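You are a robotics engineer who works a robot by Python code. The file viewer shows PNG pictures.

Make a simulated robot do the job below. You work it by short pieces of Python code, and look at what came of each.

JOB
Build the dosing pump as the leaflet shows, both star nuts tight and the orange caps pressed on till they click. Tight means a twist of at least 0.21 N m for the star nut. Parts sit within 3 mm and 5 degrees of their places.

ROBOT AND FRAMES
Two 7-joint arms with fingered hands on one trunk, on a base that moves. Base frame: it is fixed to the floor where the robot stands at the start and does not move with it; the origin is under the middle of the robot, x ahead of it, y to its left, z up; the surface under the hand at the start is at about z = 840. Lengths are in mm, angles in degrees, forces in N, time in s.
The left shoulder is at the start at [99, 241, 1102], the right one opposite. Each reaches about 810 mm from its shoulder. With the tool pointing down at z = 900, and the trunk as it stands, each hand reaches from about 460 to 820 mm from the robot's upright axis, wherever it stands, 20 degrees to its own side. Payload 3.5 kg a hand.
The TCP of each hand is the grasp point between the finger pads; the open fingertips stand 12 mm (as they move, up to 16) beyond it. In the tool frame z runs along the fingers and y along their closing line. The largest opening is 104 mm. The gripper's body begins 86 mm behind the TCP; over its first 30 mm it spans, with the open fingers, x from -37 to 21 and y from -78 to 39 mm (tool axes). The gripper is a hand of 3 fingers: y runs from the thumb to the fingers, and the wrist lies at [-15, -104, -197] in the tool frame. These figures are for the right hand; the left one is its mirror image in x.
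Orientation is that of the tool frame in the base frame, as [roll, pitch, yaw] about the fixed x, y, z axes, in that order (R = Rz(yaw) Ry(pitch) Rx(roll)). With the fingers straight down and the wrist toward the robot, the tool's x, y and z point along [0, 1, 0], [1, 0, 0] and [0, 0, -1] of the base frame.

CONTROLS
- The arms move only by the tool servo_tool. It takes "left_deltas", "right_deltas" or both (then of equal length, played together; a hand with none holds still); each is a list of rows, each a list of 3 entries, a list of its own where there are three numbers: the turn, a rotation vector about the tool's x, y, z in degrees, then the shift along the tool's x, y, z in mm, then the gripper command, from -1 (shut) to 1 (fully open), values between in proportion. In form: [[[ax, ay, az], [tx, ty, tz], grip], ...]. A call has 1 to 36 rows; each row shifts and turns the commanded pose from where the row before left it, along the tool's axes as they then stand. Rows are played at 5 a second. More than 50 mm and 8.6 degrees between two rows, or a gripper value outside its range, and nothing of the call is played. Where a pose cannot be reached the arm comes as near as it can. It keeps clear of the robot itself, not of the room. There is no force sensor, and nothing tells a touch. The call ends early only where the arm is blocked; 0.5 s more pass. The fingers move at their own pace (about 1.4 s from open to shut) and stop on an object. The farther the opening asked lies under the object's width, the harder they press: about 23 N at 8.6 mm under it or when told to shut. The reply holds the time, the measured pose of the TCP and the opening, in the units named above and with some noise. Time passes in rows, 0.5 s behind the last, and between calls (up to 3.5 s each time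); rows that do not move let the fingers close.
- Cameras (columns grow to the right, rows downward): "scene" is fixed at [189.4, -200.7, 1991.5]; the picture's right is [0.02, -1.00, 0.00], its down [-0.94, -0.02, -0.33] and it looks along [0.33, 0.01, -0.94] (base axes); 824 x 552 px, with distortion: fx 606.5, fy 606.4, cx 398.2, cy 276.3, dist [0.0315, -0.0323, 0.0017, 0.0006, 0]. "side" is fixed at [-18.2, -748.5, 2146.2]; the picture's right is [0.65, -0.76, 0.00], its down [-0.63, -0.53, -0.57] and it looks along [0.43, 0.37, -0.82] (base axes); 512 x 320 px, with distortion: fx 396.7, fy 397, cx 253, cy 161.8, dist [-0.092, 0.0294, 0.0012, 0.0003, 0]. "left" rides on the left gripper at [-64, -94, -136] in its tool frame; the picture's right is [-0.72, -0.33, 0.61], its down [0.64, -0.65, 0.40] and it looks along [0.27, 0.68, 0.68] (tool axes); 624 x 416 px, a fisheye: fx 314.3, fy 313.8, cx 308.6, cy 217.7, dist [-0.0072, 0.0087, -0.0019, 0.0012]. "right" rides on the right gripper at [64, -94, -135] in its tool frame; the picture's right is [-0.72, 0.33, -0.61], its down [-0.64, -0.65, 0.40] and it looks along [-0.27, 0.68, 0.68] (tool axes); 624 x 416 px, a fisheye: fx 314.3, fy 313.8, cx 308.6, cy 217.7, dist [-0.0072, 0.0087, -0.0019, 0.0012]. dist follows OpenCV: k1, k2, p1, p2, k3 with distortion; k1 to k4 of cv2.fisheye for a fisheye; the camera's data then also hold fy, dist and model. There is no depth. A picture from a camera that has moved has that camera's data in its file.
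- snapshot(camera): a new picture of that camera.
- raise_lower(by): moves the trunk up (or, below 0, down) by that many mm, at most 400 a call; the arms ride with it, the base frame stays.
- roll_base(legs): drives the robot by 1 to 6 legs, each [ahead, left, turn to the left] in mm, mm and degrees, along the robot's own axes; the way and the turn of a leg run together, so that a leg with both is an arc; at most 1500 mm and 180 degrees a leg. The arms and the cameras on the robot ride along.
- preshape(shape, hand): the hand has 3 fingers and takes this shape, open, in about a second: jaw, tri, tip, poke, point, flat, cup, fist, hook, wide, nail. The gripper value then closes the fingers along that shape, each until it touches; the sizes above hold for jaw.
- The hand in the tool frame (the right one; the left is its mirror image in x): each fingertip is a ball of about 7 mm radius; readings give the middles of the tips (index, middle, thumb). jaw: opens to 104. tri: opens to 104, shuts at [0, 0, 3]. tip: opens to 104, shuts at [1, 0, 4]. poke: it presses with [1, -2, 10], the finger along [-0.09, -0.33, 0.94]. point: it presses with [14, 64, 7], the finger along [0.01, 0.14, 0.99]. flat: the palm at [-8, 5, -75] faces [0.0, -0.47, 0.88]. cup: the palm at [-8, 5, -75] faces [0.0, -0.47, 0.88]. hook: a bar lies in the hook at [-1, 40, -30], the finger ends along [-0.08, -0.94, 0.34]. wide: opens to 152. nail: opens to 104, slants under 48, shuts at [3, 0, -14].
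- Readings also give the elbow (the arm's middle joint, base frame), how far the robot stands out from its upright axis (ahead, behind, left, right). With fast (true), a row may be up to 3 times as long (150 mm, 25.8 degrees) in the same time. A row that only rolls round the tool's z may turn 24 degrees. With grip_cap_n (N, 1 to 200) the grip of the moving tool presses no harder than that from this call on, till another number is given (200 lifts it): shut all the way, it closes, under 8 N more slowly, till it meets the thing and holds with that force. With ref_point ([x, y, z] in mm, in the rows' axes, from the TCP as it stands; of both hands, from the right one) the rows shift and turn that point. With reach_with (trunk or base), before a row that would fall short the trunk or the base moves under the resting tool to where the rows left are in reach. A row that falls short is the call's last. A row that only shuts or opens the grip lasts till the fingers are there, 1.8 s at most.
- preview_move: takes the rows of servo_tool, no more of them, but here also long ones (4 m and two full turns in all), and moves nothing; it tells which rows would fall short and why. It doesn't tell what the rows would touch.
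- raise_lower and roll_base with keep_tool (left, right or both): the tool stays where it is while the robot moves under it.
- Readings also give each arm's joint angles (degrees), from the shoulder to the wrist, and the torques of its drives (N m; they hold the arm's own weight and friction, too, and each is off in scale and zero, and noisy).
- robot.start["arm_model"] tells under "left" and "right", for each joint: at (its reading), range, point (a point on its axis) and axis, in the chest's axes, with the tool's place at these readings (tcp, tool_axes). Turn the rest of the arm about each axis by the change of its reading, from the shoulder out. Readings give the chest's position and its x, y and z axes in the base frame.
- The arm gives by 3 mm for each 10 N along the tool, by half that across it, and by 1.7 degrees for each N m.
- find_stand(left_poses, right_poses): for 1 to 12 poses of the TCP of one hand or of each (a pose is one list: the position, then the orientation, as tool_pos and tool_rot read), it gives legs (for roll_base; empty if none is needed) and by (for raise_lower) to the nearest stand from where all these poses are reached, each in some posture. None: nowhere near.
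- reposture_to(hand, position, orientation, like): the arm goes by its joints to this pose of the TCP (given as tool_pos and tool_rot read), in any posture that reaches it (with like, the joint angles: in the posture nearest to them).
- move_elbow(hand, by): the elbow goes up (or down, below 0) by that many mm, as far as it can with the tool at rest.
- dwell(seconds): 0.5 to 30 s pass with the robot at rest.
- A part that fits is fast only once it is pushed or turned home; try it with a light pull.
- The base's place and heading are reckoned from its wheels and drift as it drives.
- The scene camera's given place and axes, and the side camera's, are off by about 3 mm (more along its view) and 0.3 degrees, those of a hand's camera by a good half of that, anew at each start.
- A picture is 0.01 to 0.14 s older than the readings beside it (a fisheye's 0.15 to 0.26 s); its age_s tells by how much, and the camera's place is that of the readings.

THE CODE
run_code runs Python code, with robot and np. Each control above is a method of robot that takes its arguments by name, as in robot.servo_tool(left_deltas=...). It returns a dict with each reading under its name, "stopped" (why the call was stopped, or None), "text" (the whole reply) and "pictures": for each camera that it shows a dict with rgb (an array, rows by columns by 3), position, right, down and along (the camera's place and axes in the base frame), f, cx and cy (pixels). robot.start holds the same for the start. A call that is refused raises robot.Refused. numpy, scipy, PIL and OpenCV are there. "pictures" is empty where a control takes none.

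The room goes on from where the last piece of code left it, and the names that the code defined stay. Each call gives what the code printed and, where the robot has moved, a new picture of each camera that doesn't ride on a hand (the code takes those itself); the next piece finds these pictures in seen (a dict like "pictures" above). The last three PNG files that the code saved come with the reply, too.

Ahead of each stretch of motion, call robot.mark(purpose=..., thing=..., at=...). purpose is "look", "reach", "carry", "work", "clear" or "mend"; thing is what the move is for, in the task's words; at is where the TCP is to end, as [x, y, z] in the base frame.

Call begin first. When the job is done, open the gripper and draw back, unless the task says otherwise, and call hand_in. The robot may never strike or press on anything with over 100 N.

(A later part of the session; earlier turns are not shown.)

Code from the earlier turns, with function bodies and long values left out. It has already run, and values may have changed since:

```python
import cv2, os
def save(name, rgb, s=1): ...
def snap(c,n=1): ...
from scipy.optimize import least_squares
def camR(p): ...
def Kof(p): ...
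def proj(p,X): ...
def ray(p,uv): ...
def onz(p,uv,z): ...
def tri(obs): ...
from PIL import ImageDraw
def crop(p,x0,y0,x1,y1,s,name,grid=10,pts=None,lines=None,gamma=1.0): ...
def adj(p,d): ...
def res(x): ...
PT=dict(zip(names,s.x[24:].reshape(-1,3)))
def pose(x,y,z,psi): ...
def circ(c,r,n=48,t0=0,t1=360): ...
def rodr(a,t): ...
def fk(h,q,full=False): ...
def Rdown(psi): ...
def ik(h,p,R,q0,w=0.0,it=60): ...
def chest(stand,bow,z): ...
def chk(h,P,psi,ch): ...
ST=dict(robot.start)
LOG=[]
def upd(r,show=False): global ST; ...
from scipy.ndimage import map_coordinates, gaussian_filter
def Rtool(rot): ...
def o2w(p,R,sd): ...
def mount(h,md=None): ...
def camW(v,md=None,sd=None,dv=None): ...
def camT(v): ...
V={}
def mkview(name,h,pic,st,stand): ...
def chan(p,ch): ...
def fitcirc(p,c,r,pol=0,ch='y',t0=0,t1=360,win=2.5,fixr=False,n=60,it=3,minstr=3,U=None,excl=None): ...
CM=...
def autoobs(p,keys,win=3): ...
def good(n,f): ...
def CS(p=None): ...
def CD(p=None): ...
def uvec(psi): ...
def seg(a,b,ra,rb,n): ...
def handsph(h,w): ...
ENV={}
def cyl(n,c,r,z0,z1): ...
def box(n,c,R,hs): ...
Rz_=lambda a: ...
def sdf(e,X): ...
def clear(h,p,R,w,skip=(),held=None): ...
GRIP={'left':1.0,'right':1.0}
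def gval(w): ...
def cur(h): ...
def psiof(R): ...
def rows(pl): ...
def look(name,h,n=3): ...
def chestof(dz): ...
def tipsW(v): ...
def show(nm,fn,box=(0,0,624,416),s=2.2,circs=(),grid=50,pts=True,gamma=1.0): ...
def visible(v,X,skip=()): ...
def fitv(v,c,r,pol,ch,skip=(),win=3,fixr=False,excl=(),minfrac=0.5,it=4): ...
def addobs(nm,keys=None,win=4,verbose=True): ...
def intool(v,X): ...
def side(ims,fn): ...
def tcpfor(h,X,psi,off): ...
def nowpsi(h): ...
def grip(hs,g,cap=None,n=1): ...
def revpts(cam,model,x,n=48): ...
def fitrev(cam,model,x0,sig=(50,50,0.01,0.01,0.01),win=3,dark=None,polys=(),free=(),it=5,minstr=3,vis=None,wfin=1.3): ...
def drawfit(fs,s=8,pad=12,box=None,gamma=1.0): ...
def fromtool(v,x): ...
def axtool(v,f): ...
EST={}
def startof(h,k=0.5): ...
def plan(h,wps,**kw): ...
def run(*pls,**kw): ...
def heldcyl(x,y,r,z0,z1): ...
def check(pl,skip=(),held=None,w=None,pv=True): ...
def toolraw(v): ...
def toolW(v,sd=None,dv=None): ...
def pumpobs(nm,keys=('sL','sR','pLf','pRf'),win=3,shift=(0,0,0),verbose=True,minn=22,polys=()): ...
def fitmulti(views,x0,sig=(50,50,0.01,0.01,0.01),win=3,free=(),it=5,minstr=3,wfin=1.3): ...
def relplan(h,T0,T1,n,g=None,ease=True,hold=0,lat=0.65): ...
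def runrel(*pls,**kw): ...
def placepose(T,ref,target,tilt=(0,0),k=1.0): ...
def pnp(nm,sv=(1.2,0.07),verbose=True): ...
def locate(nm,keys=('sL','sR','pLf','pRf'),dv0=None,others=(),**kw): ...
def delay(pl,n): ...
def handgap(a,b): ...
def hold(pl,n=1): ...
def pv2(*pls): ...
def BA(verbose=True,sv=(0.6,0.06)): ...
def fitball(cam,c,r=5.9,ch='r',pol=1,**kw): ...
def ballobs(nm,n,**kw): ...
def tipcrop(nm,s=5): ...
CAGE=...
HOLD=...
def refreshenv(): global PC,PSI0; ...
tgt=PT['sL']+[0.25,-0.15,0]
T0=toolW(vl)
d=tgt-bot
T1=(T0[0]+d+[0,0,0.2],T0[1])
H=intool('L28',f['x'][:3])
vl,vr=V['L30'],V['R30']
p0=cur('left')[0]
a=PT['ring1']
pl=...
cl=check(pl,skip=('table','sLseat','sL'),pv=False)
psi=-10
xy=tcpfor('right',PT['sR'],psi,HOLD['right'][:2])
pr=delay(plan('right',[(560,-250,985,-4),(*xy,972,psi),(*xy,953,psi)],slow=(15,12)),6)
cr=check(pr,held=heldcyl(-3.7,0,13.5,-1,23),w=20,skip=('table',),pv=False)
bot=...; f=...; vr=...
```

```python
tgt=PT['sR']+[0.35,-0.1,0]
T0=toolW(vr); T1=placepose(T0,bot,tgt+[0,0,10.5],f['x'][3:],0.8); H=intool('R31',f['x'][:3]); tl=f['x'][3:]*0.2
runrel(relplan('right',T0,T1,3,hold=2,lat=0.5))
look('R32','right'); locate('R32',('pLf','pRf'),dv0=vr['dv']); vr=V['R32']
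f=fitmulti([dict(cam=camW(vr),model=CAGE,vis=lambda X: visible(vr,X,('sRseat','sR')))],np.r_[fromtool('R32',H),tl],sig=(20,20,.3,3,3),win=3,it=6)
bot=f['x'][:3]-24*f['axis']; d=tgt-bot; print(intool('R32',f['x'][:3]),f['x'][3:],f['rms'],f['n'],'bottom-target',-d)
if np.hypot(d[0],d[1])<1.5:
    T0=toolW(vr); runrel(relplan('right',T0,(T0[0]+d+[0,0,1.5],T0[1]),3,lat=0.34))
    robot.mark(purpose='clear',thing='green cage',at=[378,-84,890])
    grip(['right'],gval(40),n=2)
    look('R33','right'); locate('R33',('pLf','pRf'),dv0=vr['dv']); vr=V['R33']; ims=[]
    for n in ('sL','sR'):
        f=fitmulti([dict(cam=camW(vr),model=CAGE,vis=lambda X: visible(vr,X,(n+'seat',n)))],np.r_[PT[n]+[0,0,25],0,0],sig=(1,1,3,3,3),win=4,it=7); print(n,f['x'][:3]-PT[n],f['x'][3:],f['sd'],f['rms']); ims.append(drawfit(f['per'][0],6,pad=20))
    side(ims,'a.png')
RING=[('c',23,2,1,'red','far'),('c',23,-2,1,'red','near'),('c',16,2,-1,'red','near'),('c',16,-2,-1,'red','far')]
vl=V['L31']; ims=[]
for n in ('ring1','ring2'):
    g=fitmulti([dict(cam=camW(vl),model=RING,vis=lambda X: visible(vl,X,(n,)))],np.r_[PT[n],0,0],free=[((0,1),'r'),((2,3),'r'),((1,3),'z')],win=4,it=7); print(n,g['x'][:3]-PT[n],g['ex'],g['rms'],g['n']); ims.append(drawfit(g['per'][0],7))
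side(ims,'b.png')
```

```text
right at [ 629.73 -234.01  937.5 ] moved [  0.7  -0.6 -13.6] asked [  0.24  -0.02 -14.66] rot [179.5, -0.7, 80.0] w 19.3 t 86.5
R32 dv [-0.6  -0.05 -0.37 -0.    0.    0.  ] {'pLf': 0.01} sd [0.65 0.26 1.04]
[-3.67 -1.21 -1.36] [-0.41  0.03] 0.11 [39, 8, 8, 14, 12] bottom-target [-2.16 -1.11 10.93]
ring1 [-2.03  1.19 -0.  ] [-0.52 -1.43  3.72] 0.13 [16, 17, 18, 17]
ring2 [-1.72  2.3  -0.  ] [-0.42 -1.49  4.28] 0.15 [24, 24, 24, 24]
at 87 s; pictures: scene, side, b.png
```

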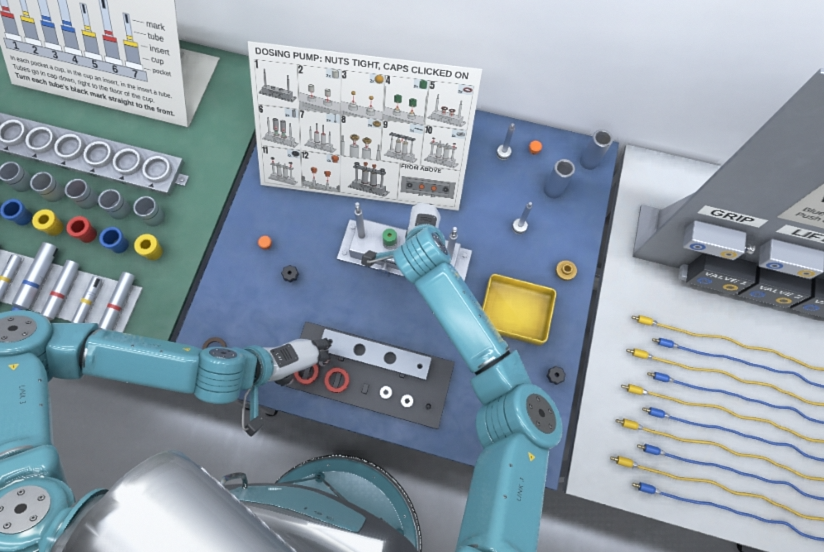

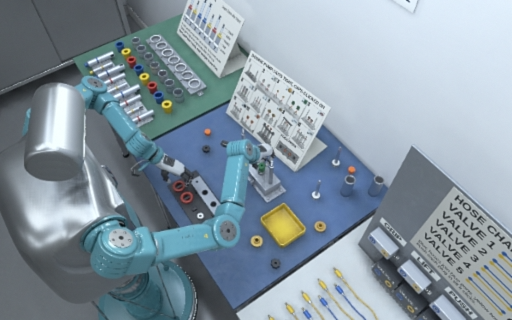

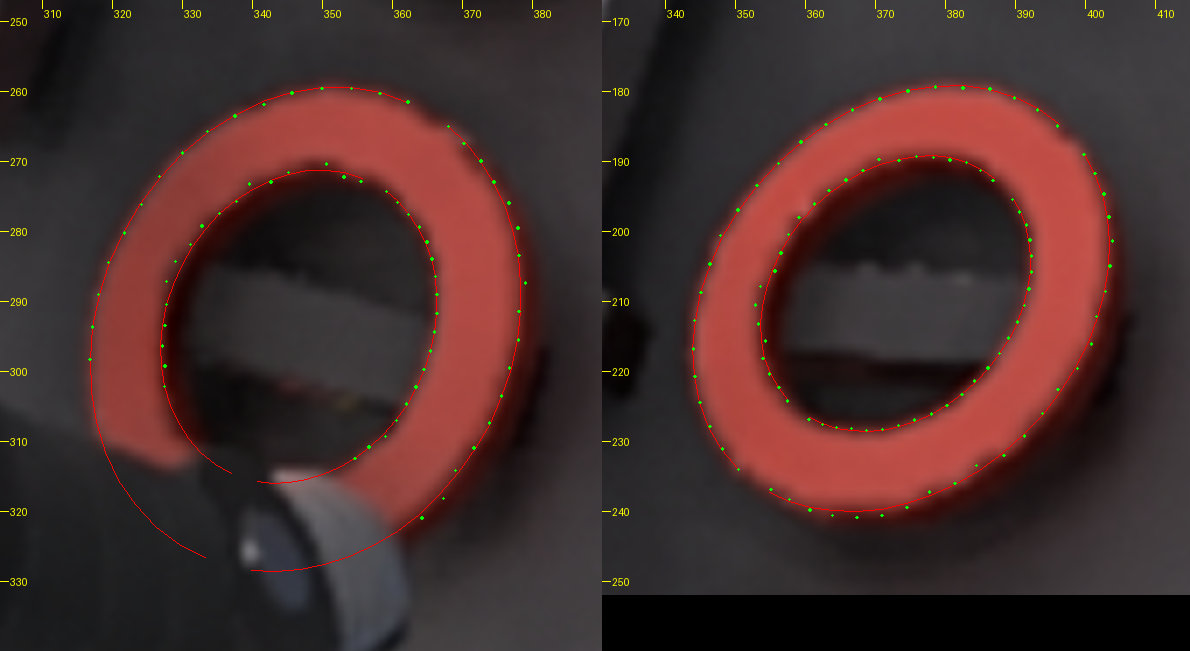

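```python
def featsamples(cam,feats):
    """feats: list of (centre, model, skip names[, weight])"""
    out=[]
    for ft in feats:
        c,model,skip=ft[:3]
        for k,X,T_,e,pol,ch in revpts(cam,model,np.r_[c,0,0]): out.append((X+c,T_,e,pol,ch,skip,ft[3] if len(ft)>3 else 1))
    return out
def edgeloc(nm,feats=None,dv0=None,win=4,sv=(1.2,0.06),it=6,verbose=True,polys=(),lines=()):
    v=V[nm]; v['dv']=np.zeros(6) if dv0 is None else np.array(dv0,float); feats=feats or PF(); sg=np.array([sv[0]]*3+[sv[1]]*3); chs={}
    S=featsamples(camW(v),feats)+list(lines); oks=[visible(v,s[0],s[5]) for s in S]
    bad=np.zeros((416,624),np.uint8)
    for pl in polys: cv2.fillPoly(bad,[np.array(pl,np.int32)],1)
    for i in range(it):
        w_=max(1.3,win*0.6**i); cam=camW(v); Xs=[];ms=[];ns=[];ws=[]
        for (X,T_,e,pol,ch,skip,wt),ok in zip(S,oks):
            if ch not in chs: chs[ch]=chan(cam,ch)
            u=proj(cam,X); tg=proj(cam,X+0.05*T_)-u; tg/=np.linalg.norm(tg,axis=1,keepdims=True)
            nr=np.stack([tg[:,1],-tg[:,0]],1); nr*=np.sign(((proj(cam,X+0.05*e)-u)*nr).sum(1))[:,None]
            s=np.arange(-w_-1,w_+1.01,0.05); Q=u[:,None]+s[None,:,None]*nr[:,None]
            pr=map_coordinates(chs[ch],[Q[...,1],Q[...,0]],order=3,mode='nearest'); g=-gaussian_filter(pr,(0,8),order=(0,1),mode='nearest')*20
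            g=(np.abs(g) if pol==0 else g*pol)[:,20:-20]; ss=s[20:-20]; j=g.argmax(1); m=u+ss[j][:,None]*nr; ui=np.clip(np.round(u).astype(int),0,[623,415])
            k=ok&(j>0)&(j<len(ss)-1)&(g.max(1)>4)&(u.min(1)>3)&(u[:,0]<620)&(u[:,1]<412)&(bad[ui[:,1],ui[:,0]]==0)
            Xs.append(X[k]);ms.append(m[k]);ns.append(nr[k]);ws.append(np.full(k.sum(),wt))
        cnt=[len(x) for x in Xs]; X=np.vstack(Xs);m=np.vstack(ms);nr=np.vstack(ns);wv=np.concatenate(ws);N=len(X)
        def loss(z2):
            rho=np.stack([np.log1p(z2),1/(1+z2),-1/(1+z2)**2]); rho[:,:N]*=wv*0.5; rho[0,N:]=z2[N:]; rho[1,N:]=1; rho[2,N:]=0; return rho
        so=least_squares(lambda d: np.r_[((proj(camW(v,dv=d),X)-m)*nr).sum(1)/0.35,d/sg],v['dv'],loss=loss,x_scale=sg); v['dv']=so.x
    sd=np.sqrt(np.diag(np.linalg.inv(so.jac.T@so.jac)))
    if verbose: print(nm,'dv',so.x,'sd',sd[:3],'rms',round(0.35*float(np.sqrt(np.median(so.fun[:N]**2))),2),cnt)
    cam=camW(v); return dict(cam=cam,lines=[],m=m,pred=proj(cam,np.vstack([s[0][ok] for s,ok in zip(S,oks)])))
def drawloc(f,box=(0,0,624,416),s=2.2):
    im=crop(f['cam'],*box,s,None,grid=50); d=ImageDraw.Draw(im)
    for Q,col in ((f['pred'],(255,0,0)),(f['m'],(0,255,0))):
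        for q in Q: x=(q[0]-box[0])*s;y=(q[1]-box[1])*s; d.ellipse([x-1,y-1,x+1,y+1],fill=col)
    return im
POST=[('c',6.8,0,-1,'y','near'),('s',6.8,1,20,-1,'y')]
POSTU=[('s',6.9,25,100,0,'y')]
SOCKB=[('c',14.05,-13,-1,'y','near')]
STAGE={'sock':True,'extra':[]}
def PF():
    F=[(PT['pLf'],POST,('pLs','pLst')),(PT['pRf'],POST,('pRs','pRst')),(PT['pLf'],POSTU,('pLs','pLst'),0.3),(PT['pRf'],POSTU,('pRs','pRst'),0.3)]
    if STAGE['sock']: F+=[(PT['sL'],SOCKB,('sL','sLseat')),(PT['sR'],SOCKB,('sR','sRseat'))]
    return F+STAGE['extra']
for nm in ('R31','R32'):
    old=V[nm]['dv'].copy(); fl=edgeloc(nm); print('   old',old); V[nm]['obs']={}
vr=V['R32']
f=fitmulti([dict(cam=camW(vr),model=CAGE,vis=lambda X: visible(vr,X,('sRseat','sR')))],np.r_[fromtool('R32',H),tl],sig=(20,20,.3,3,3),win=3,it=6)
bot=f['x'][:3]-24*f['axis']; d=tgt-bot; print(intool('R32',f['x'][:3]),f['x'][3:],f['rms'],f['n'],'bottom-target',-d)
drawloc(fl,(0,0,480,416),2.8).save('a.png')
```

```text
R31 dv [ 0.58  0.62  0.4  -0.03 -0.01  0.03] sd [0.1  0.08 0.18] rms 0.15 [24, 24, 23, 9, 87, 0, 23, 24]
   old [ 0.57  0.58  0.26 -0.01  0.    0.02]
R32 dv [ 0.29  0.23 -1.42 -0.07 -0.01  0.07] sd [0.11 0.07 0.2 ] rms 0.15 [24, 24, 14, 6, 87, 0, 24, 24]
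   old [-0.6  -0.05 -0.37 -0.    0.    0.  ]
[-3.68 -1.21 -1.35] [-0.44  0.03] 0.11 [39, 8, 8, 14, 12] bottom-target [-1.26 -0.84  9.88]
at 87 s; pictures: a.png
```

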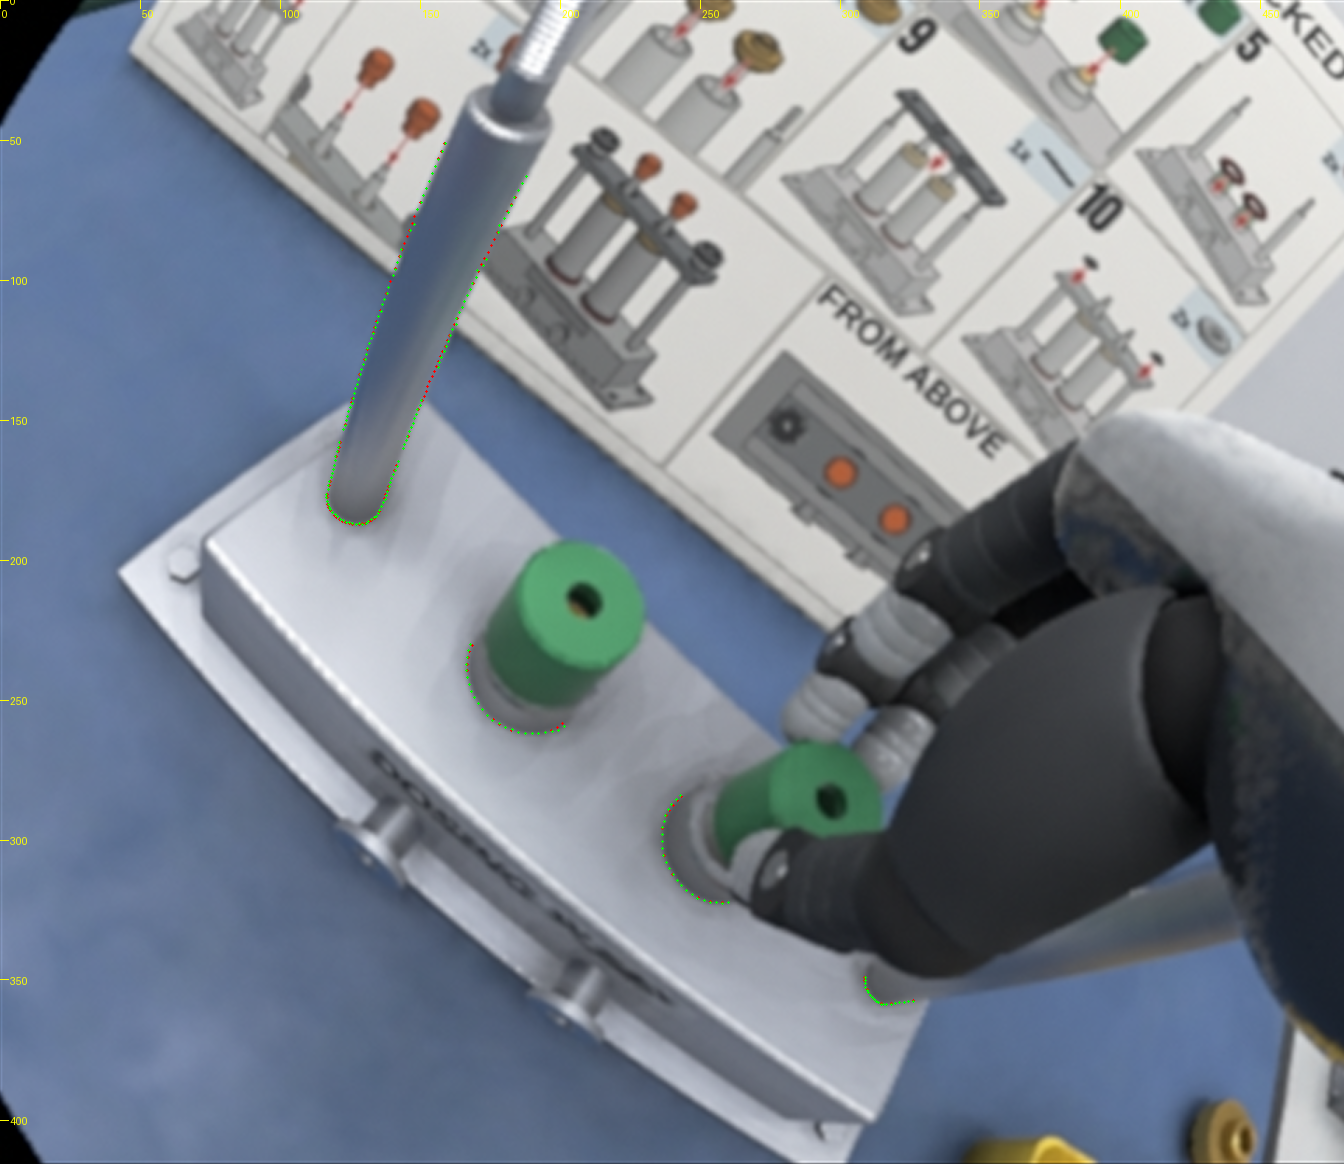

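```python
def steps(h,T0,offs,g=None):
    p,R=T0; return dict(h=h,start=T0,poses=[(p+np.array(o,float),R) for o in offs],gs=np.full(len(offs),GRIP[h] if g is None else g))
T0=toolW(vr); dz=d[2]+1.6
runrel(steps('right',T0,[(d[0],d[1],-0.5),(d[0],d[1],-2),(d[0],d[1],dz*0.65),(d[0],d[1],dz)]))
robot.mark(purpose='clear',thing='green cage',at=[378,-84,890])
grip(['right'],gval(40),n=2)
look('R33','right'); edgeloc('R33',dv0=vr['dv']); vr=V['R33']; ims=[]
for n in ('sL','sR'):
    f=fitmulti([dict(cam=camW(vr),model=CAGE,vis=lambda X: visible(vr,X,(n+'seat',n)))],np.r_[PT[n]+[0,0,25],0,0],sig=(1,1,3,3,3),win=4,it=7); print(n,f['x'][:3]-PT[n],f['x'][3:],f['sd'],f['rms']); ims.append(drawfit(f['per'][0],7,pad=20))
side(ims,'a.png')
```

```text
right at [ 629.53 -231.41  930.2 ] moved [-0.2  2.6 -7.3] asked [ 1.26  0.84 -8.28] rot [179.5, -0.7, 80.0] w 19.4 t 87.8
right w 36.7 [[7.5, 27.8, 3.9], [-10.4, 26.8, 3.9], [-1.0, -27.8, 2.7]] [ 629.63 -231.51  930.4 ] [179.5, -0.7, 80.1] t 89.3
R33 dv [ 0.84 -0.85 -0.41 -0.04 -0.01  0.02] sd [0.19 0.06 0.25] rms 0.15 [24, 24, 0, 0, 90, 0, 23, 16]
sL [ 1.1   0.57 24.78] [0.05 0.41] [0.19 0.05 0.29 0.25 0.26] 0.15
sR [ 0.89  0.29 24.54] [0.91 0.5 ] [0.23 0.22 0.39 0.29 0.36] 0.19
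at 89 s; pictures: scene, side, a.png
```

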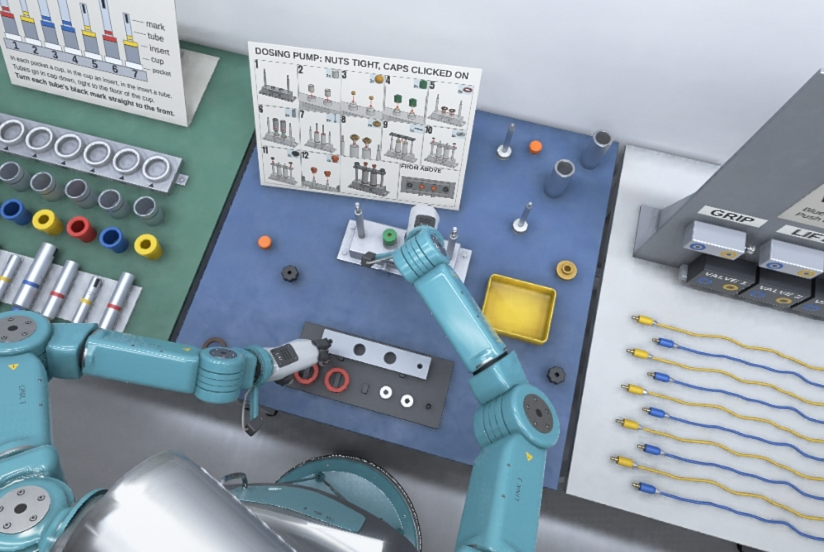

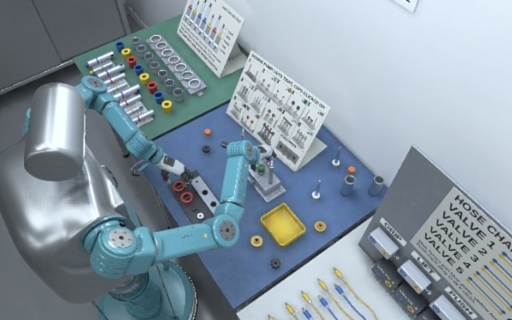

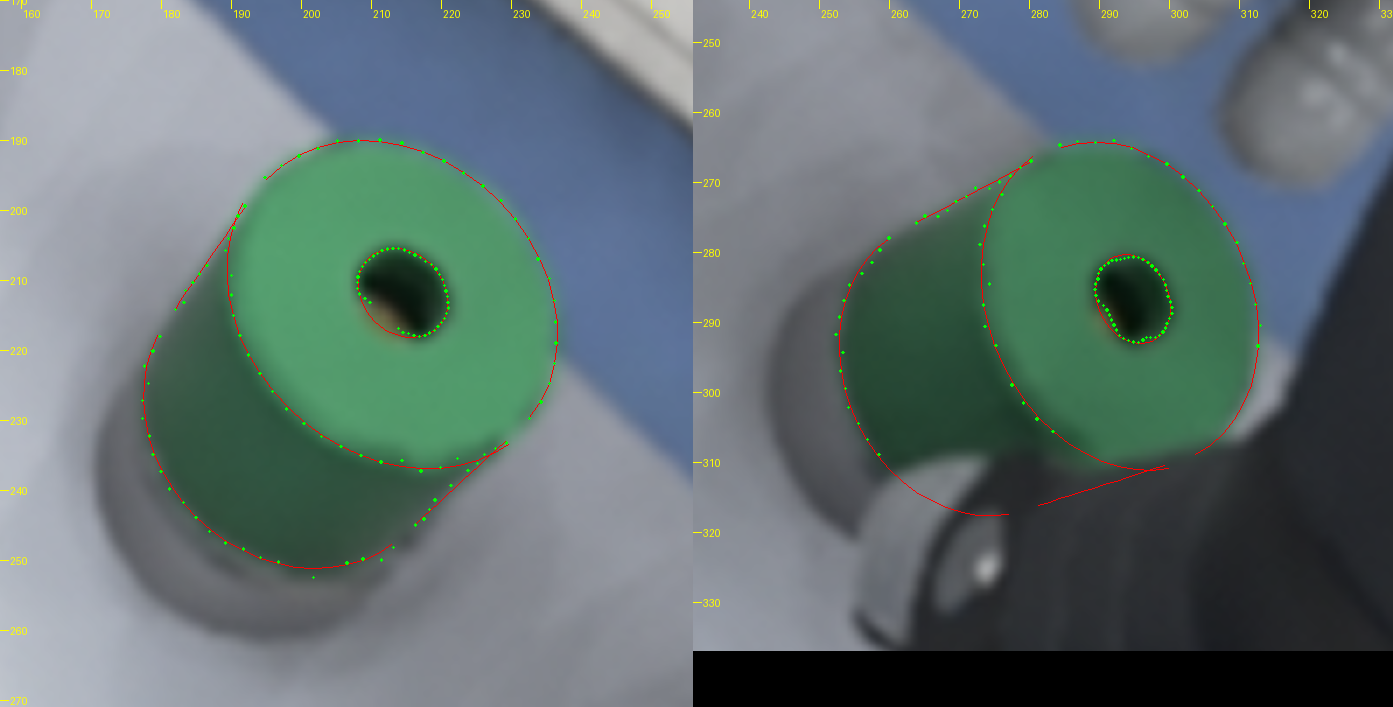

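```python
ENV.pop('sRseat'); cyl('sRseat',PT['sR'],13.5,902,929)
RING=[('c',22.8,0,1,'red','all'),('c',14.8,0,-1,'red','all')]
def partobs(nm,n,model,win=3,verbose=True,free=(),skip=None,**kw):
    v=V[nm]; c=camW(v); f=fitmulti([dict(cam=c,model=model,vis=lambda X: visible(v,X,skip or (n,)),**kw)],np.r_[PT[n],0,0],win=win,it=6,free=free)
    if f is None: return None
    v['obs'][n]=tuple(proj(c,f['x'][:3])[0])
    if verbose: print('  ',nm,n,(f['x'][:3]-PT[n])[:2],f['ex'],f['rms'],f['n'])
    return f
for nm in ('L0','L1','L2','L6b','R14','R15','R19','R20','L31'):
    for n in ('ring1','ring2'):
        if nm=='L31' or n in V[nm]['obs']: partobs(nm,n,RING,free=[(0,'r'),(1,'r')])
for k in ('ring1','ring2'): CM.pop(k)
addobs('L31',['w1','w2','b2','b3','nutL'])
BA(2); print(PT['ring1'],PT['ring2'],PT['w1'],PT['b1'],intool('L31',PT['ring1']))
g=fitmulti([dict(cam=camW(V['L31']),model=[('c',22.8,-3,1,'red','near'),('c',14.8,-3,-1,'red','far')],minstr=1.5)],np.r_[PT['ring2'],0,0],sig=(.01,.01,.01,.01,.01),free=[((0,1),'z')],win=1.2,wfin=1.0); print(g['ex'],g['n'])
crop(V['L31']['pic'],335,170,420,250,10,'a.png',gamma=0.5,lines=[proj(camW(V['L31']),circ(PT['ring2']-[0,0,dz],r)) for dz in (0,3) for r in (22.8,14.8)])
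```

```text
L0 ring1 [0.1  0.04] [ 0.21 -0.2 ] 0.05 [48, 48]
   L0 ring2 [0.03 0.07] [ 0.22 -0.26] 0.05 [48, 48]
   L1 ring1 [ 0.11 -0.17] [ 0.17 -0.27] 0.05 [39, 48]
   L1 ring2 [ 0.16 -0.09] [ 0.18 -0.21] 0.05 [48, 48]
   L2 ring1 [-0.01 -0.18] [ 0.26 -0.14] 0.06 [28, 30]
   L2 ring2 [ 0.01 -0.09] [ 0.14 -0.07] 0.05 [48, 48]
   L6b ring1 [0.3  0.16] [ 0.19 -0.14] 0.1 [40, 48]
   R14 ring2 [-0.05 -0.06] [ 0.21 -0.27] 0.15 [48, 48]
   R15 ring2 [0.04 0.1 ] [ 0.33 -0.26] 0.16 [48, 48]
   R19 ring1 [-0.02  0.23] [ 0.34 -0.15] 0.2 [48, 48]
   R19 ring2 [-0.04 -0.03] [ 0.23 -0.24] 0.19 [48, 48]
   R20 ring1 [-0.11  0.01] [ 0.19 -0.2 ] 0.15 [48, 48]
   R20 ring2 [0.08 0.09] [ 0.18 -0.11] 0.19 [48, 48]
   L31 ring1 [-0.85  0.8 ] [ 0.07 -0.16] 0.2 [33, 35]
   L31 ring2 [-0.52  1.04] [-0.01 -0.04] 0.15 [48, 48]
   L31 w1 [0.7 1.6] [-0.54  2.19] r 11.57 0.17 60 
   L31 w2 [0.5 1.5] [-0.28  2.36] r 11.55 0.19 60 
   L31 b2 [0.7 1.4] [-0.97  1.64] r 10.84 0.21 60 
   L31 b3 [0.3 1.4] [-0.57  1.99] r 10.8 0.2 60 
ML [ 1.09 -0.38  0.42 -0.04 -0.01 -0.06] +- [0.42 0.4  1.02] MR [-2.73  3.1  -0.61  0.04 -0.1  -0.17] +- [0.34 0.33 1.02] SD {1: array([-0.37,  0.69,  0.06])}
L29 2 rms 0.04 [-0.03 -0.92  0.24 -0.01  0.   -0.  ] []
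L30 1 rms 0.05 [ 0.   -0.61  0.32 -0.01  0.    0.  ] []
L31 6 rms 0.13 [-0.04 -0.22  0.74 -0.02  0.   -0.02] []
[393.1  -26.06 859.82] [378.22 -84.16 859.89] [ 357.38 -176.39  858.18] [449.59 -68.35 865.89] [ 3.2  -0.36 31.78]
[3.12] [24, 23]
at 89 s; pictures: a.png
```

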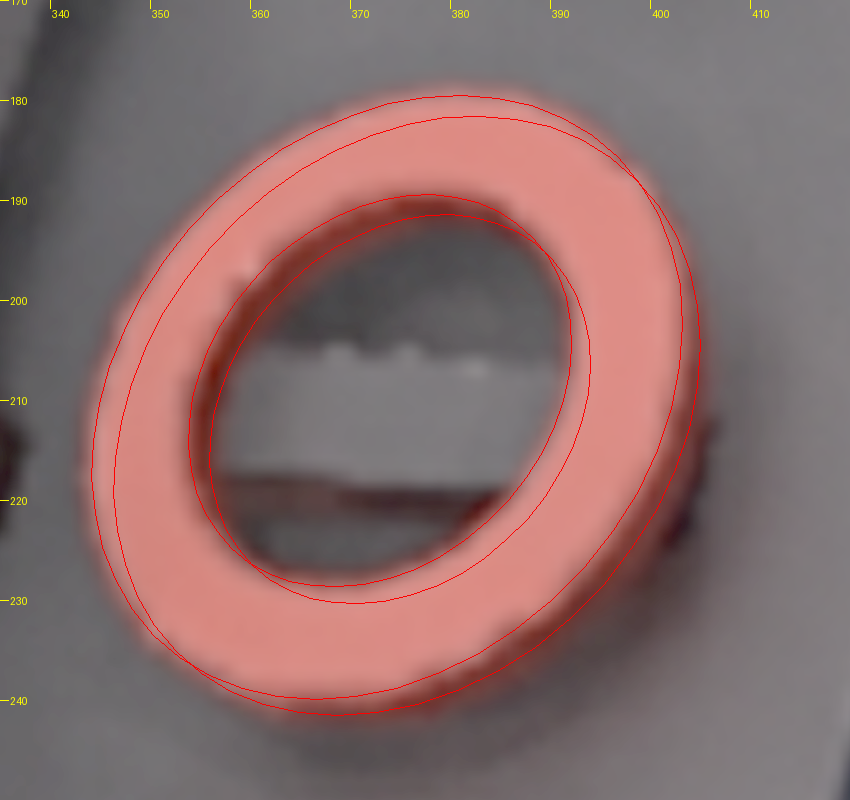

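```python
RING=[('c',23.0,0,1,'red','all'),('c',14.6,0,-1,'red','all')]
p0=cur('right')[0]
pr=plan('right',[(p0[0],p0[1],955,-10),(570,-245,980,-2),(470,-300,990,14)],g=gval(55),gspan=(0.5,0.9))
cr=check(pr,skip=('table','sRseat','sR'),pv=False)
T0=toolW(V['L31']); Rn=Rdown(psiof(T0[1])); T1=(PT['ring1']-Rn@[2.5,-0.6,1.2],Rn)
print(clear('left',*T1,54,('ring1','table'))[:3])
pl=relplan('left',T0,T1,5,hold=2); print(handgap(pl,pr))
if cr[0]>8 and pv2(pl,pr):
    robot.mark(purpose='reach',thing='red sealing ring',at=T1[0].round(1).tolist())
    run(pr,pl); EST['left']=(cur('left')[0],Rn)
    look('L34','left'); V['L34']['dv']=V['L31']['dv']; partobs('L34','ring1',RING); partobs('L34','ring2',RING); addobs('L34',['w1','w2','b2','nutL'],verbose=False); pnp('L34'); print(intool('L34',PT['ring1']),ST['left_fingertips'])
    show('L34','a.png',(240,170,420,350),6,grid=10,gamma=0.7)
```

```text
right 10 rows; clearance [(14.7, 'pRst', 5.0, 15), (17.4, 'pRs', 4.7, 14), (28.6, 'block', 0.0, 0), (34.0, 'sLseat', 0.3, 0)] 
[(0.4, 'bridge', 11), (6.8, 'ring2', 0), (105.3, 'w1', 4)]
145.9
['every row is in reach']
right at [ 470.33 -300.54  988.8 ] err [ 0.33 -0.54 -1.2 ] rot [179.9, 0.4, 103.6] w 52.9 t 91.8
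left at [391.96 -29.42 863.9 ] err [ 0.58 -1.46  2.88] rot [179.5, -0.5, 34.0] w 53.9 t 91.8
   L34 ring1 [ 0.15 -0.24] [] 0.3 [30, 31]
   L34 ring2 [ 0.1  -0.12] [] 0.25 [47, 43]
L34 dv [-0.3   0.06  0.86 -0.04  0.06  0.04] {'ring1': 0.03, 'ring2': 0.06, 'w1': 0.2, 'w2': 0.1, 'b2': 0.57} sd [0.18 0.14 0.23]
[ 2.96 -1.46  4.55] [[-5.5, 33.6, 4.4], [11.2, 33.3, 4.6], [0.3, -35.0, 3.7]]
at 92 s; pictures: scene, side, a.png
```

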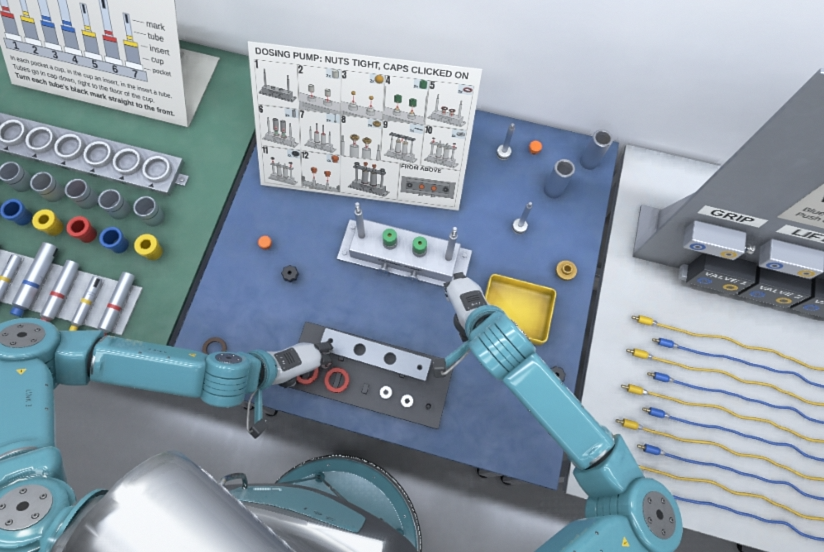

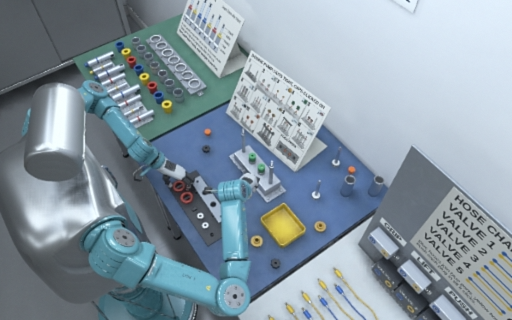

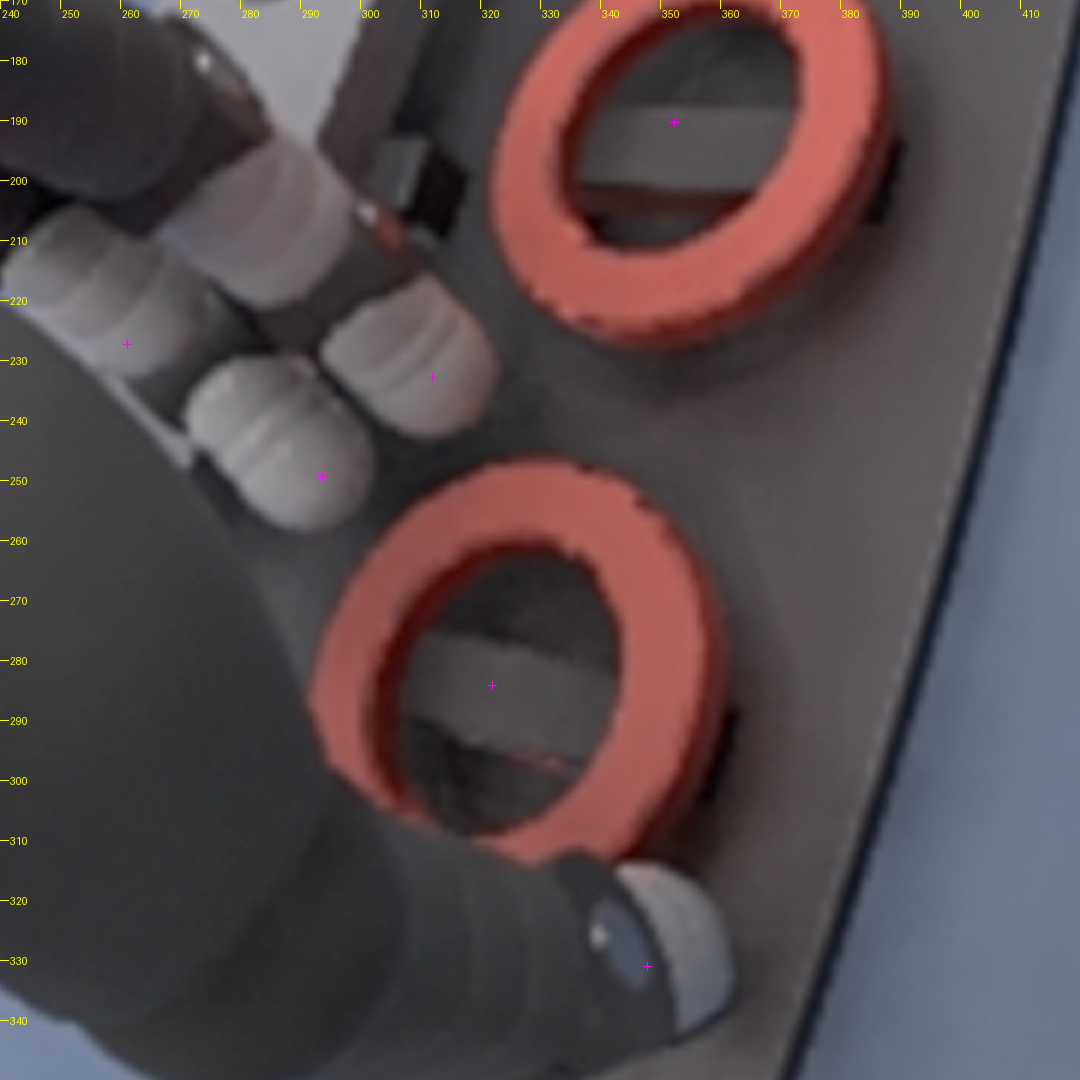

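```python
for l in LOG[-6:]: print(l['time'],l['left_tool_pos'],l['left_joint angles'],l['left_joint torques'])
Sx=CS(snap('scene',2))
for n in ('b2','b3','b4'):
    f=fitcirc(Sx,PT[n],CM[n][0],-1); print(n,f['c']-PT[n])
def beam_u(X): return (np.array(X)-(PT['b1']+PT['b4'])/2)@uvec(np.degrees(np.arctan2(-(PT['b1']-PT['b4'])[0],(PT['b1']-PT['b4'])[1])))
print([beam_u(t) for t in tipsW(V['L34'])],tipsW(V['L34']))
c=camW(V['L31']); print([beam_u(onz(c,uv,PT['b1'][2])) for uv in [(370,59.5),(337,67),(318,190)]])
```

```text
81.5 [644.2, -183.6, 925.5] [72.6, 1.1, -82.6, 54.5, 37.5, -56.1, 57.0] [16.12, -2.27, 2.85, 1.56, -0.13, 0.58, 0.12]
85.4 [391.4, -27.7, 890.5] [59.9, 44.4, -95.0, 127.8, 23.4, -57.7, 53.3] [10.05, 0.72, 3.08, 2.9, -0.11, 0.59, 0.1]
86.5 [391.4, -27.9, 890.6] [59.9, 44.4, -95.0, 127.9, 23.4, -57.7, 53.3] [9.79, 1.55, 2.98, 3.13, -0.09, 0.59, 0.1]
87.8 [391.4, -27.7, 890.6] [59.9, 44.4, -95.0, 127.9, 23.4, -57.7, 53.3] [9.84, 1.32, 3.04, 2.94, -0.07, 0.58, 0.11]
89.3 [391.5, -27.8, 890.5] [59.9, 44.4, -95.0, 127.9, 23.4, -57.7, 53.3] [9.66, 1.12, 2.97, 3.07, -0.11, 0.59, 0.13]
91.8 [392.5, -29.9, 863.9] [56.4, 43.3, -95.7, 123.8, 18.8, -54.8, 53.2] [8.11, 2.35, 1.68, 1.64, 0.19, 0.01, 0.11]
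b2 [ 0.13 -0.46  0.  ]
b3 [-0.97  0.07  0.  ]
b4 [-2.11  0.5   0.  ]
[np.float64(-44.57398908753973), np.float64(-33.75352357198772), np.float64(-92.2008973391062)] [[405.76 -59.83 860.21]
 [419.42 -50.21 860.14]
 [372.08   0.22 860.36]]
[np.float64(-21.25741482759034), np.float64(21.35729284141303), np.float64(-15.413205198318671)]
at 92 s; pictures: none, as the robot has not moved
```

```python
def wrench(h,l0,l1):
    q=l1[h+'_joint angles']; p,R,ps,axs=fk(h,q,True); CR=np.array(l1['chest axes']).T
    J=np.vstack([np.cross(axs,p-ps).T/1000,axs.T]); dt=np.array(l1[h+'_joint torques'])-np.array(l0[h+'_joint torques'])
    W=np.diag(1/np.array([.5,.5,.3,.3,.06,.06,.04])); F=np.linalg.lstsq(W@J[:3].T,-W@dt,rcond=None)[0]; return CR@F, -dt-J[:3].T@F
print(wrench('left',LOG[-2],LOG[-1]))
look('R34','right',4); edgeloc('R34'); 
c=camW(V['R34']); u=proj(c,PT['b1'])[0]; print(u)
a=crop(c,max(0,u[0]-60),u[1]-70,max(0,u[0]-60)+130,u[1]+60,7,None,gamma=0.6,pts=proj(c,np.vstack([tipsW(V['L34']),PT['b1'],PT['b2']])))
b=crop(snap('scene',4),280,325,350,395,9,None,gamma=0.8,pts=proj(CS(),np.vstack([tipsW(V['L34']),PT['b1'],PT['b2']])))
side([a,b],'a.png')
crop(snap('side',4),160,155,220,210,12,'b.png',gamma=0.8)
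```

```text
(array([-0.13, -1.2 ,  4.55]), array([ 0.16, -0.19, -0.23,  0.12, -0.01,  0.01, -0.06]))
R34 dv [ 1.2   0.3   0.45  0.01 -0.01 -0.02] sd [0.41 0.23 0.4 ] rms 0.2 [24, 24, 11, 12, 92, 0, 24, 23]
[ 52.06 125.53]
at 92 s; pictures: a.png, b.png
```

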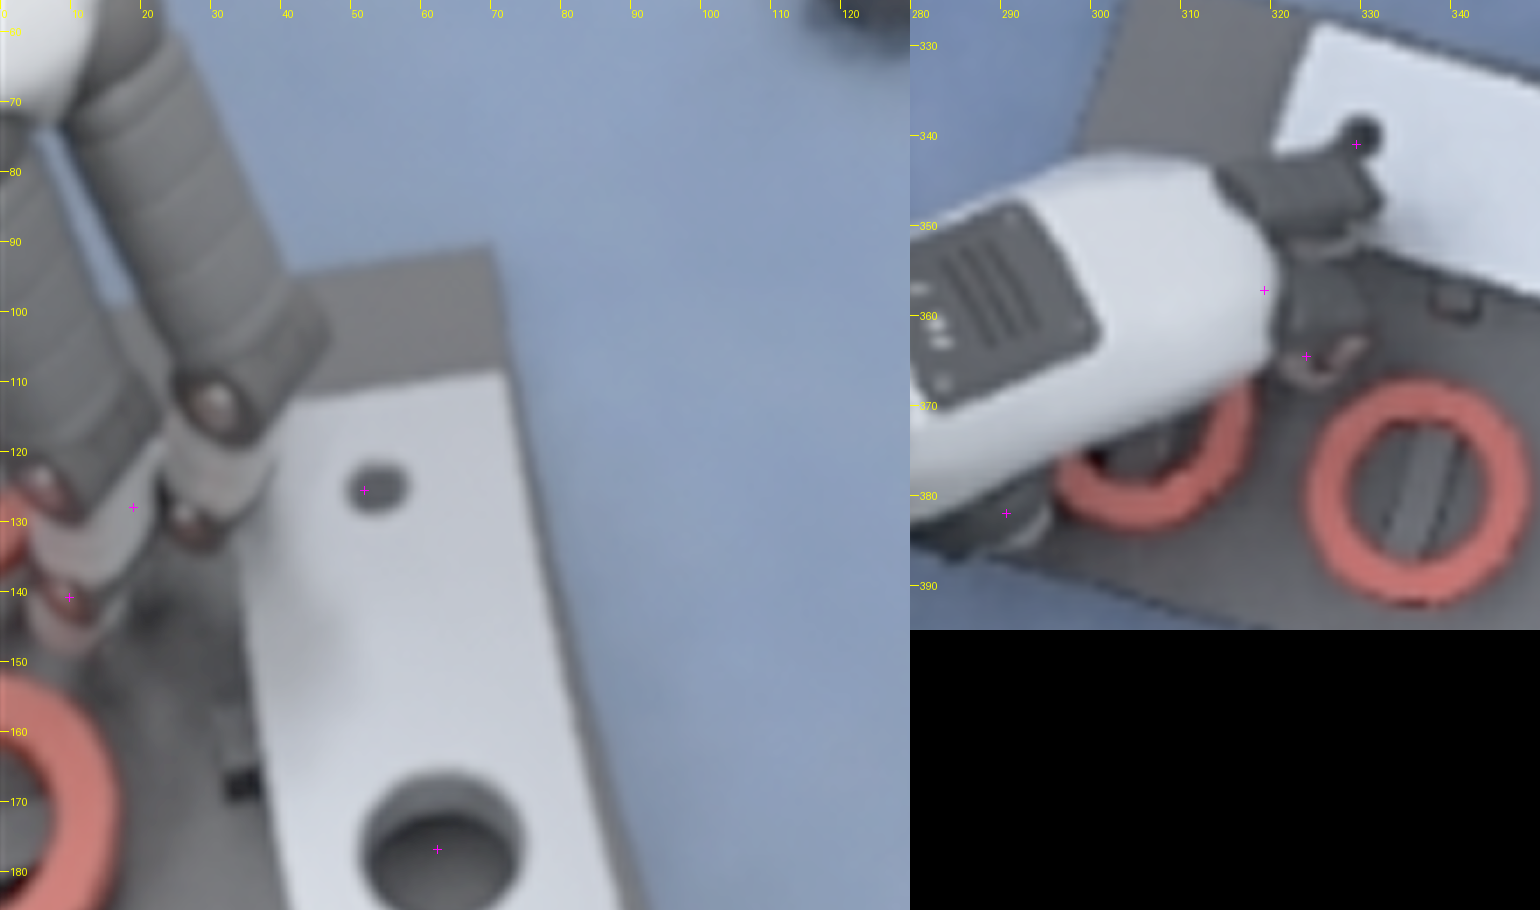

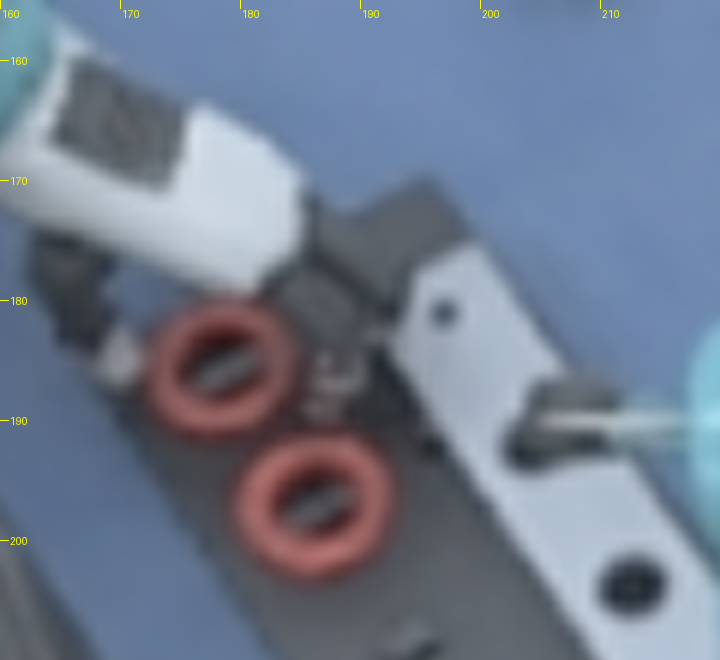

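```python
robot.mark(purpose='mend',thing='red sealing ring',at=[390.5,-27.5,861])
T0=toolW(V['L34']); o=T0[1]@[0.0,-2.0,0]
runrel(steps('left',T0,[o,o,o,o],g=gval(49)))
print(wrench('left',LOG[-3],LOG[-1]))
look('L35','left'); V['L35']['dv']=V['L34']['dv']; partobs('L35','ring1',RING); partobs('L35','ring2',RING); addobs('L35',['w1','w2','nutL'],verbose=False); pnp('L35'); print(intool('L35',PT['ring1']),ST['left_fingertips'])
show('L35','a.png',(240,170,420,350),5,grid=10,gamma=0.7)
```

```text
left at [390.85 -26.93 860.1 ] moved [-1.1  2.5 -3.8] asked [-1.12  1.66 -0.02] rot [-179.8, -0.4, 34.2] w 49.5 t 93.0
(array([ 0.35, -0.43, -0.54]), array([-0.01,  0.23,  0.17, -0.13,  0.02, -0.  ,  0.04]))
   L35 ring1 [-0.3  -0.38] [] 0.2 [31, 40]
   L35 ring2 [-0.16 -0.18] [] 0.2 [47, 46]
L35 dv [-0.71  0.76  1.78 -0.05  0.01 -0.01] {'ring1': 0.06, 'ring2': 0.19, 'w1': 0.11, 'w2': 0.07} sd [0.19 0.15 0.25]
[1.9  1.75 2.37] [[-5.2, 31.3, 3.0], [11.6, 31.8, 3.5], [0.2, -32.4, 3.0]]
at 93 s; pictures: scene, side, a.png
```

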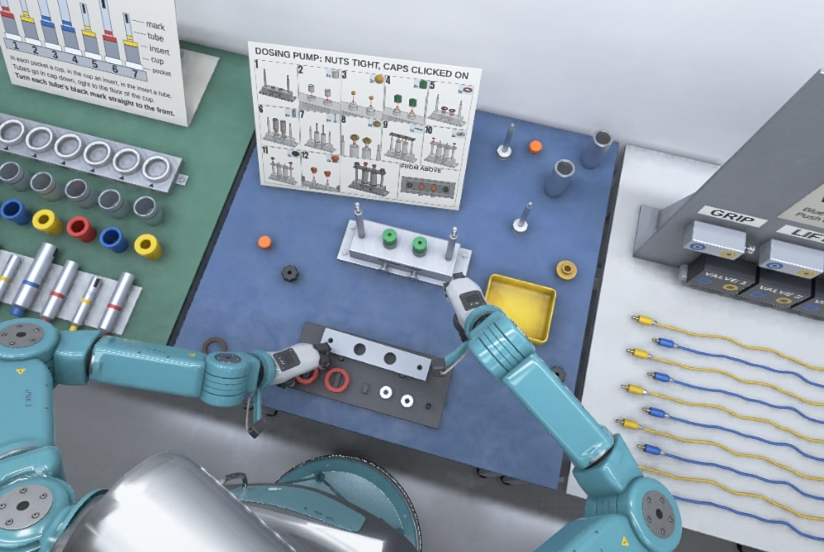

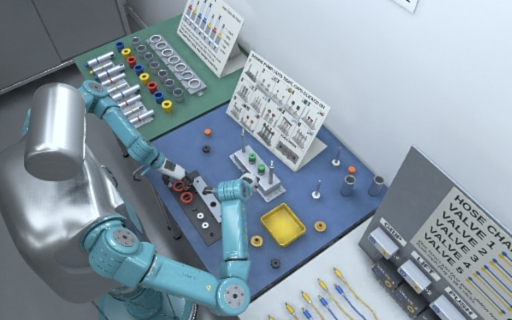

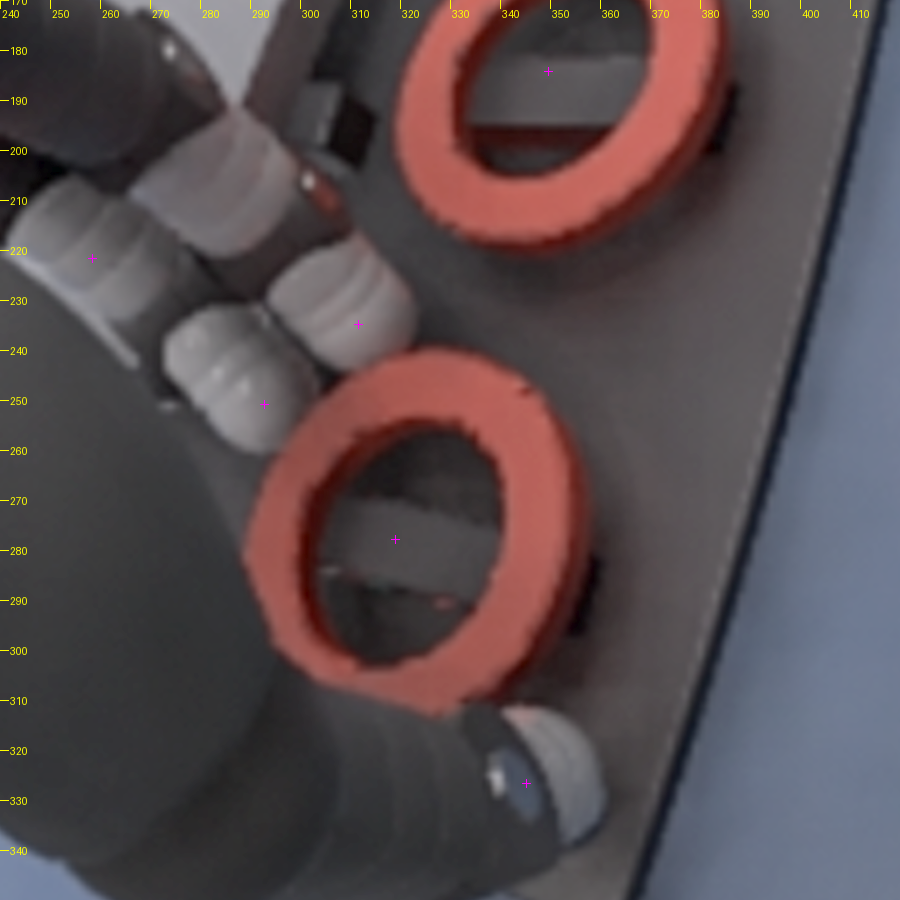

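```python
robot.mark(purpose='reach',thing='red sealing ring',at=[391,-28,861])
r=upd(robot.servo_tool(left_deltas=[[[0,0,0],[-0.4,1.2,1.1],gval(49)]]+[[[0,0,0],[0,0,0],-1]]*5,grip_cap_n=6)); GRIP['left']=-1
print(ST['left_width'],ST['left_fingertips'],cur('left')[0],wrench('left',LOG[-2],LOG[-1]))
look('L36','left'); v=V['L36']; v['dv']=V['L35']['dv']; partobs('L36','ring2',RING); addobs('L36',['w1','w2','nutL'],verbose=False); pnp('L36')
f=fitmulti([dict(cam=camW(v),model=RING,vis=lambda X: visible(v,X,('ring1',)))],np.r_[PT['ring1'],0,0],sig=(20,20,1.5,5,5),win=5,it=7); HOLD['left']=intool('L36',f['x'][:3]); print(HOLD['left'],f['x']-np.r_[PT['ring1'],0,0],f['sd'],f['rms'],f['n'])
drawfit(f['per'][0],7,pad=25,gamma=0.7).save('a.png')
```

```text
40.3 [[-5.4, 26.4, 4.7], [10.9, 26.7, 3.6], [-0.5, -27.9, 3.5]] [391.25 -26.72 860.  ] (array([-0.2 ,  0.07,  0.38]), array([-0.05, -0.35, -0.11,  0.11, -0.02, -0.01, -0.02]))
   L36 ring2 [0.33 0.69] [] 0.25 [48, 47]
L36 dv [-0.66 -0.33  1.3  -0.05  0.01  0.03] {'ring2': 0.13, 'w1': 0.09, 'w2': 0.09} sd [0.25 0.3  0.35]
[2.2  0.64 0.95] [-0.35 -0.3   0.29  1.41 -1.  ] [0.81 0.46 1.08 0.71 0.64] 0.28 [22, 34]
at 95 s; pictures: scene, side, a.png
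```

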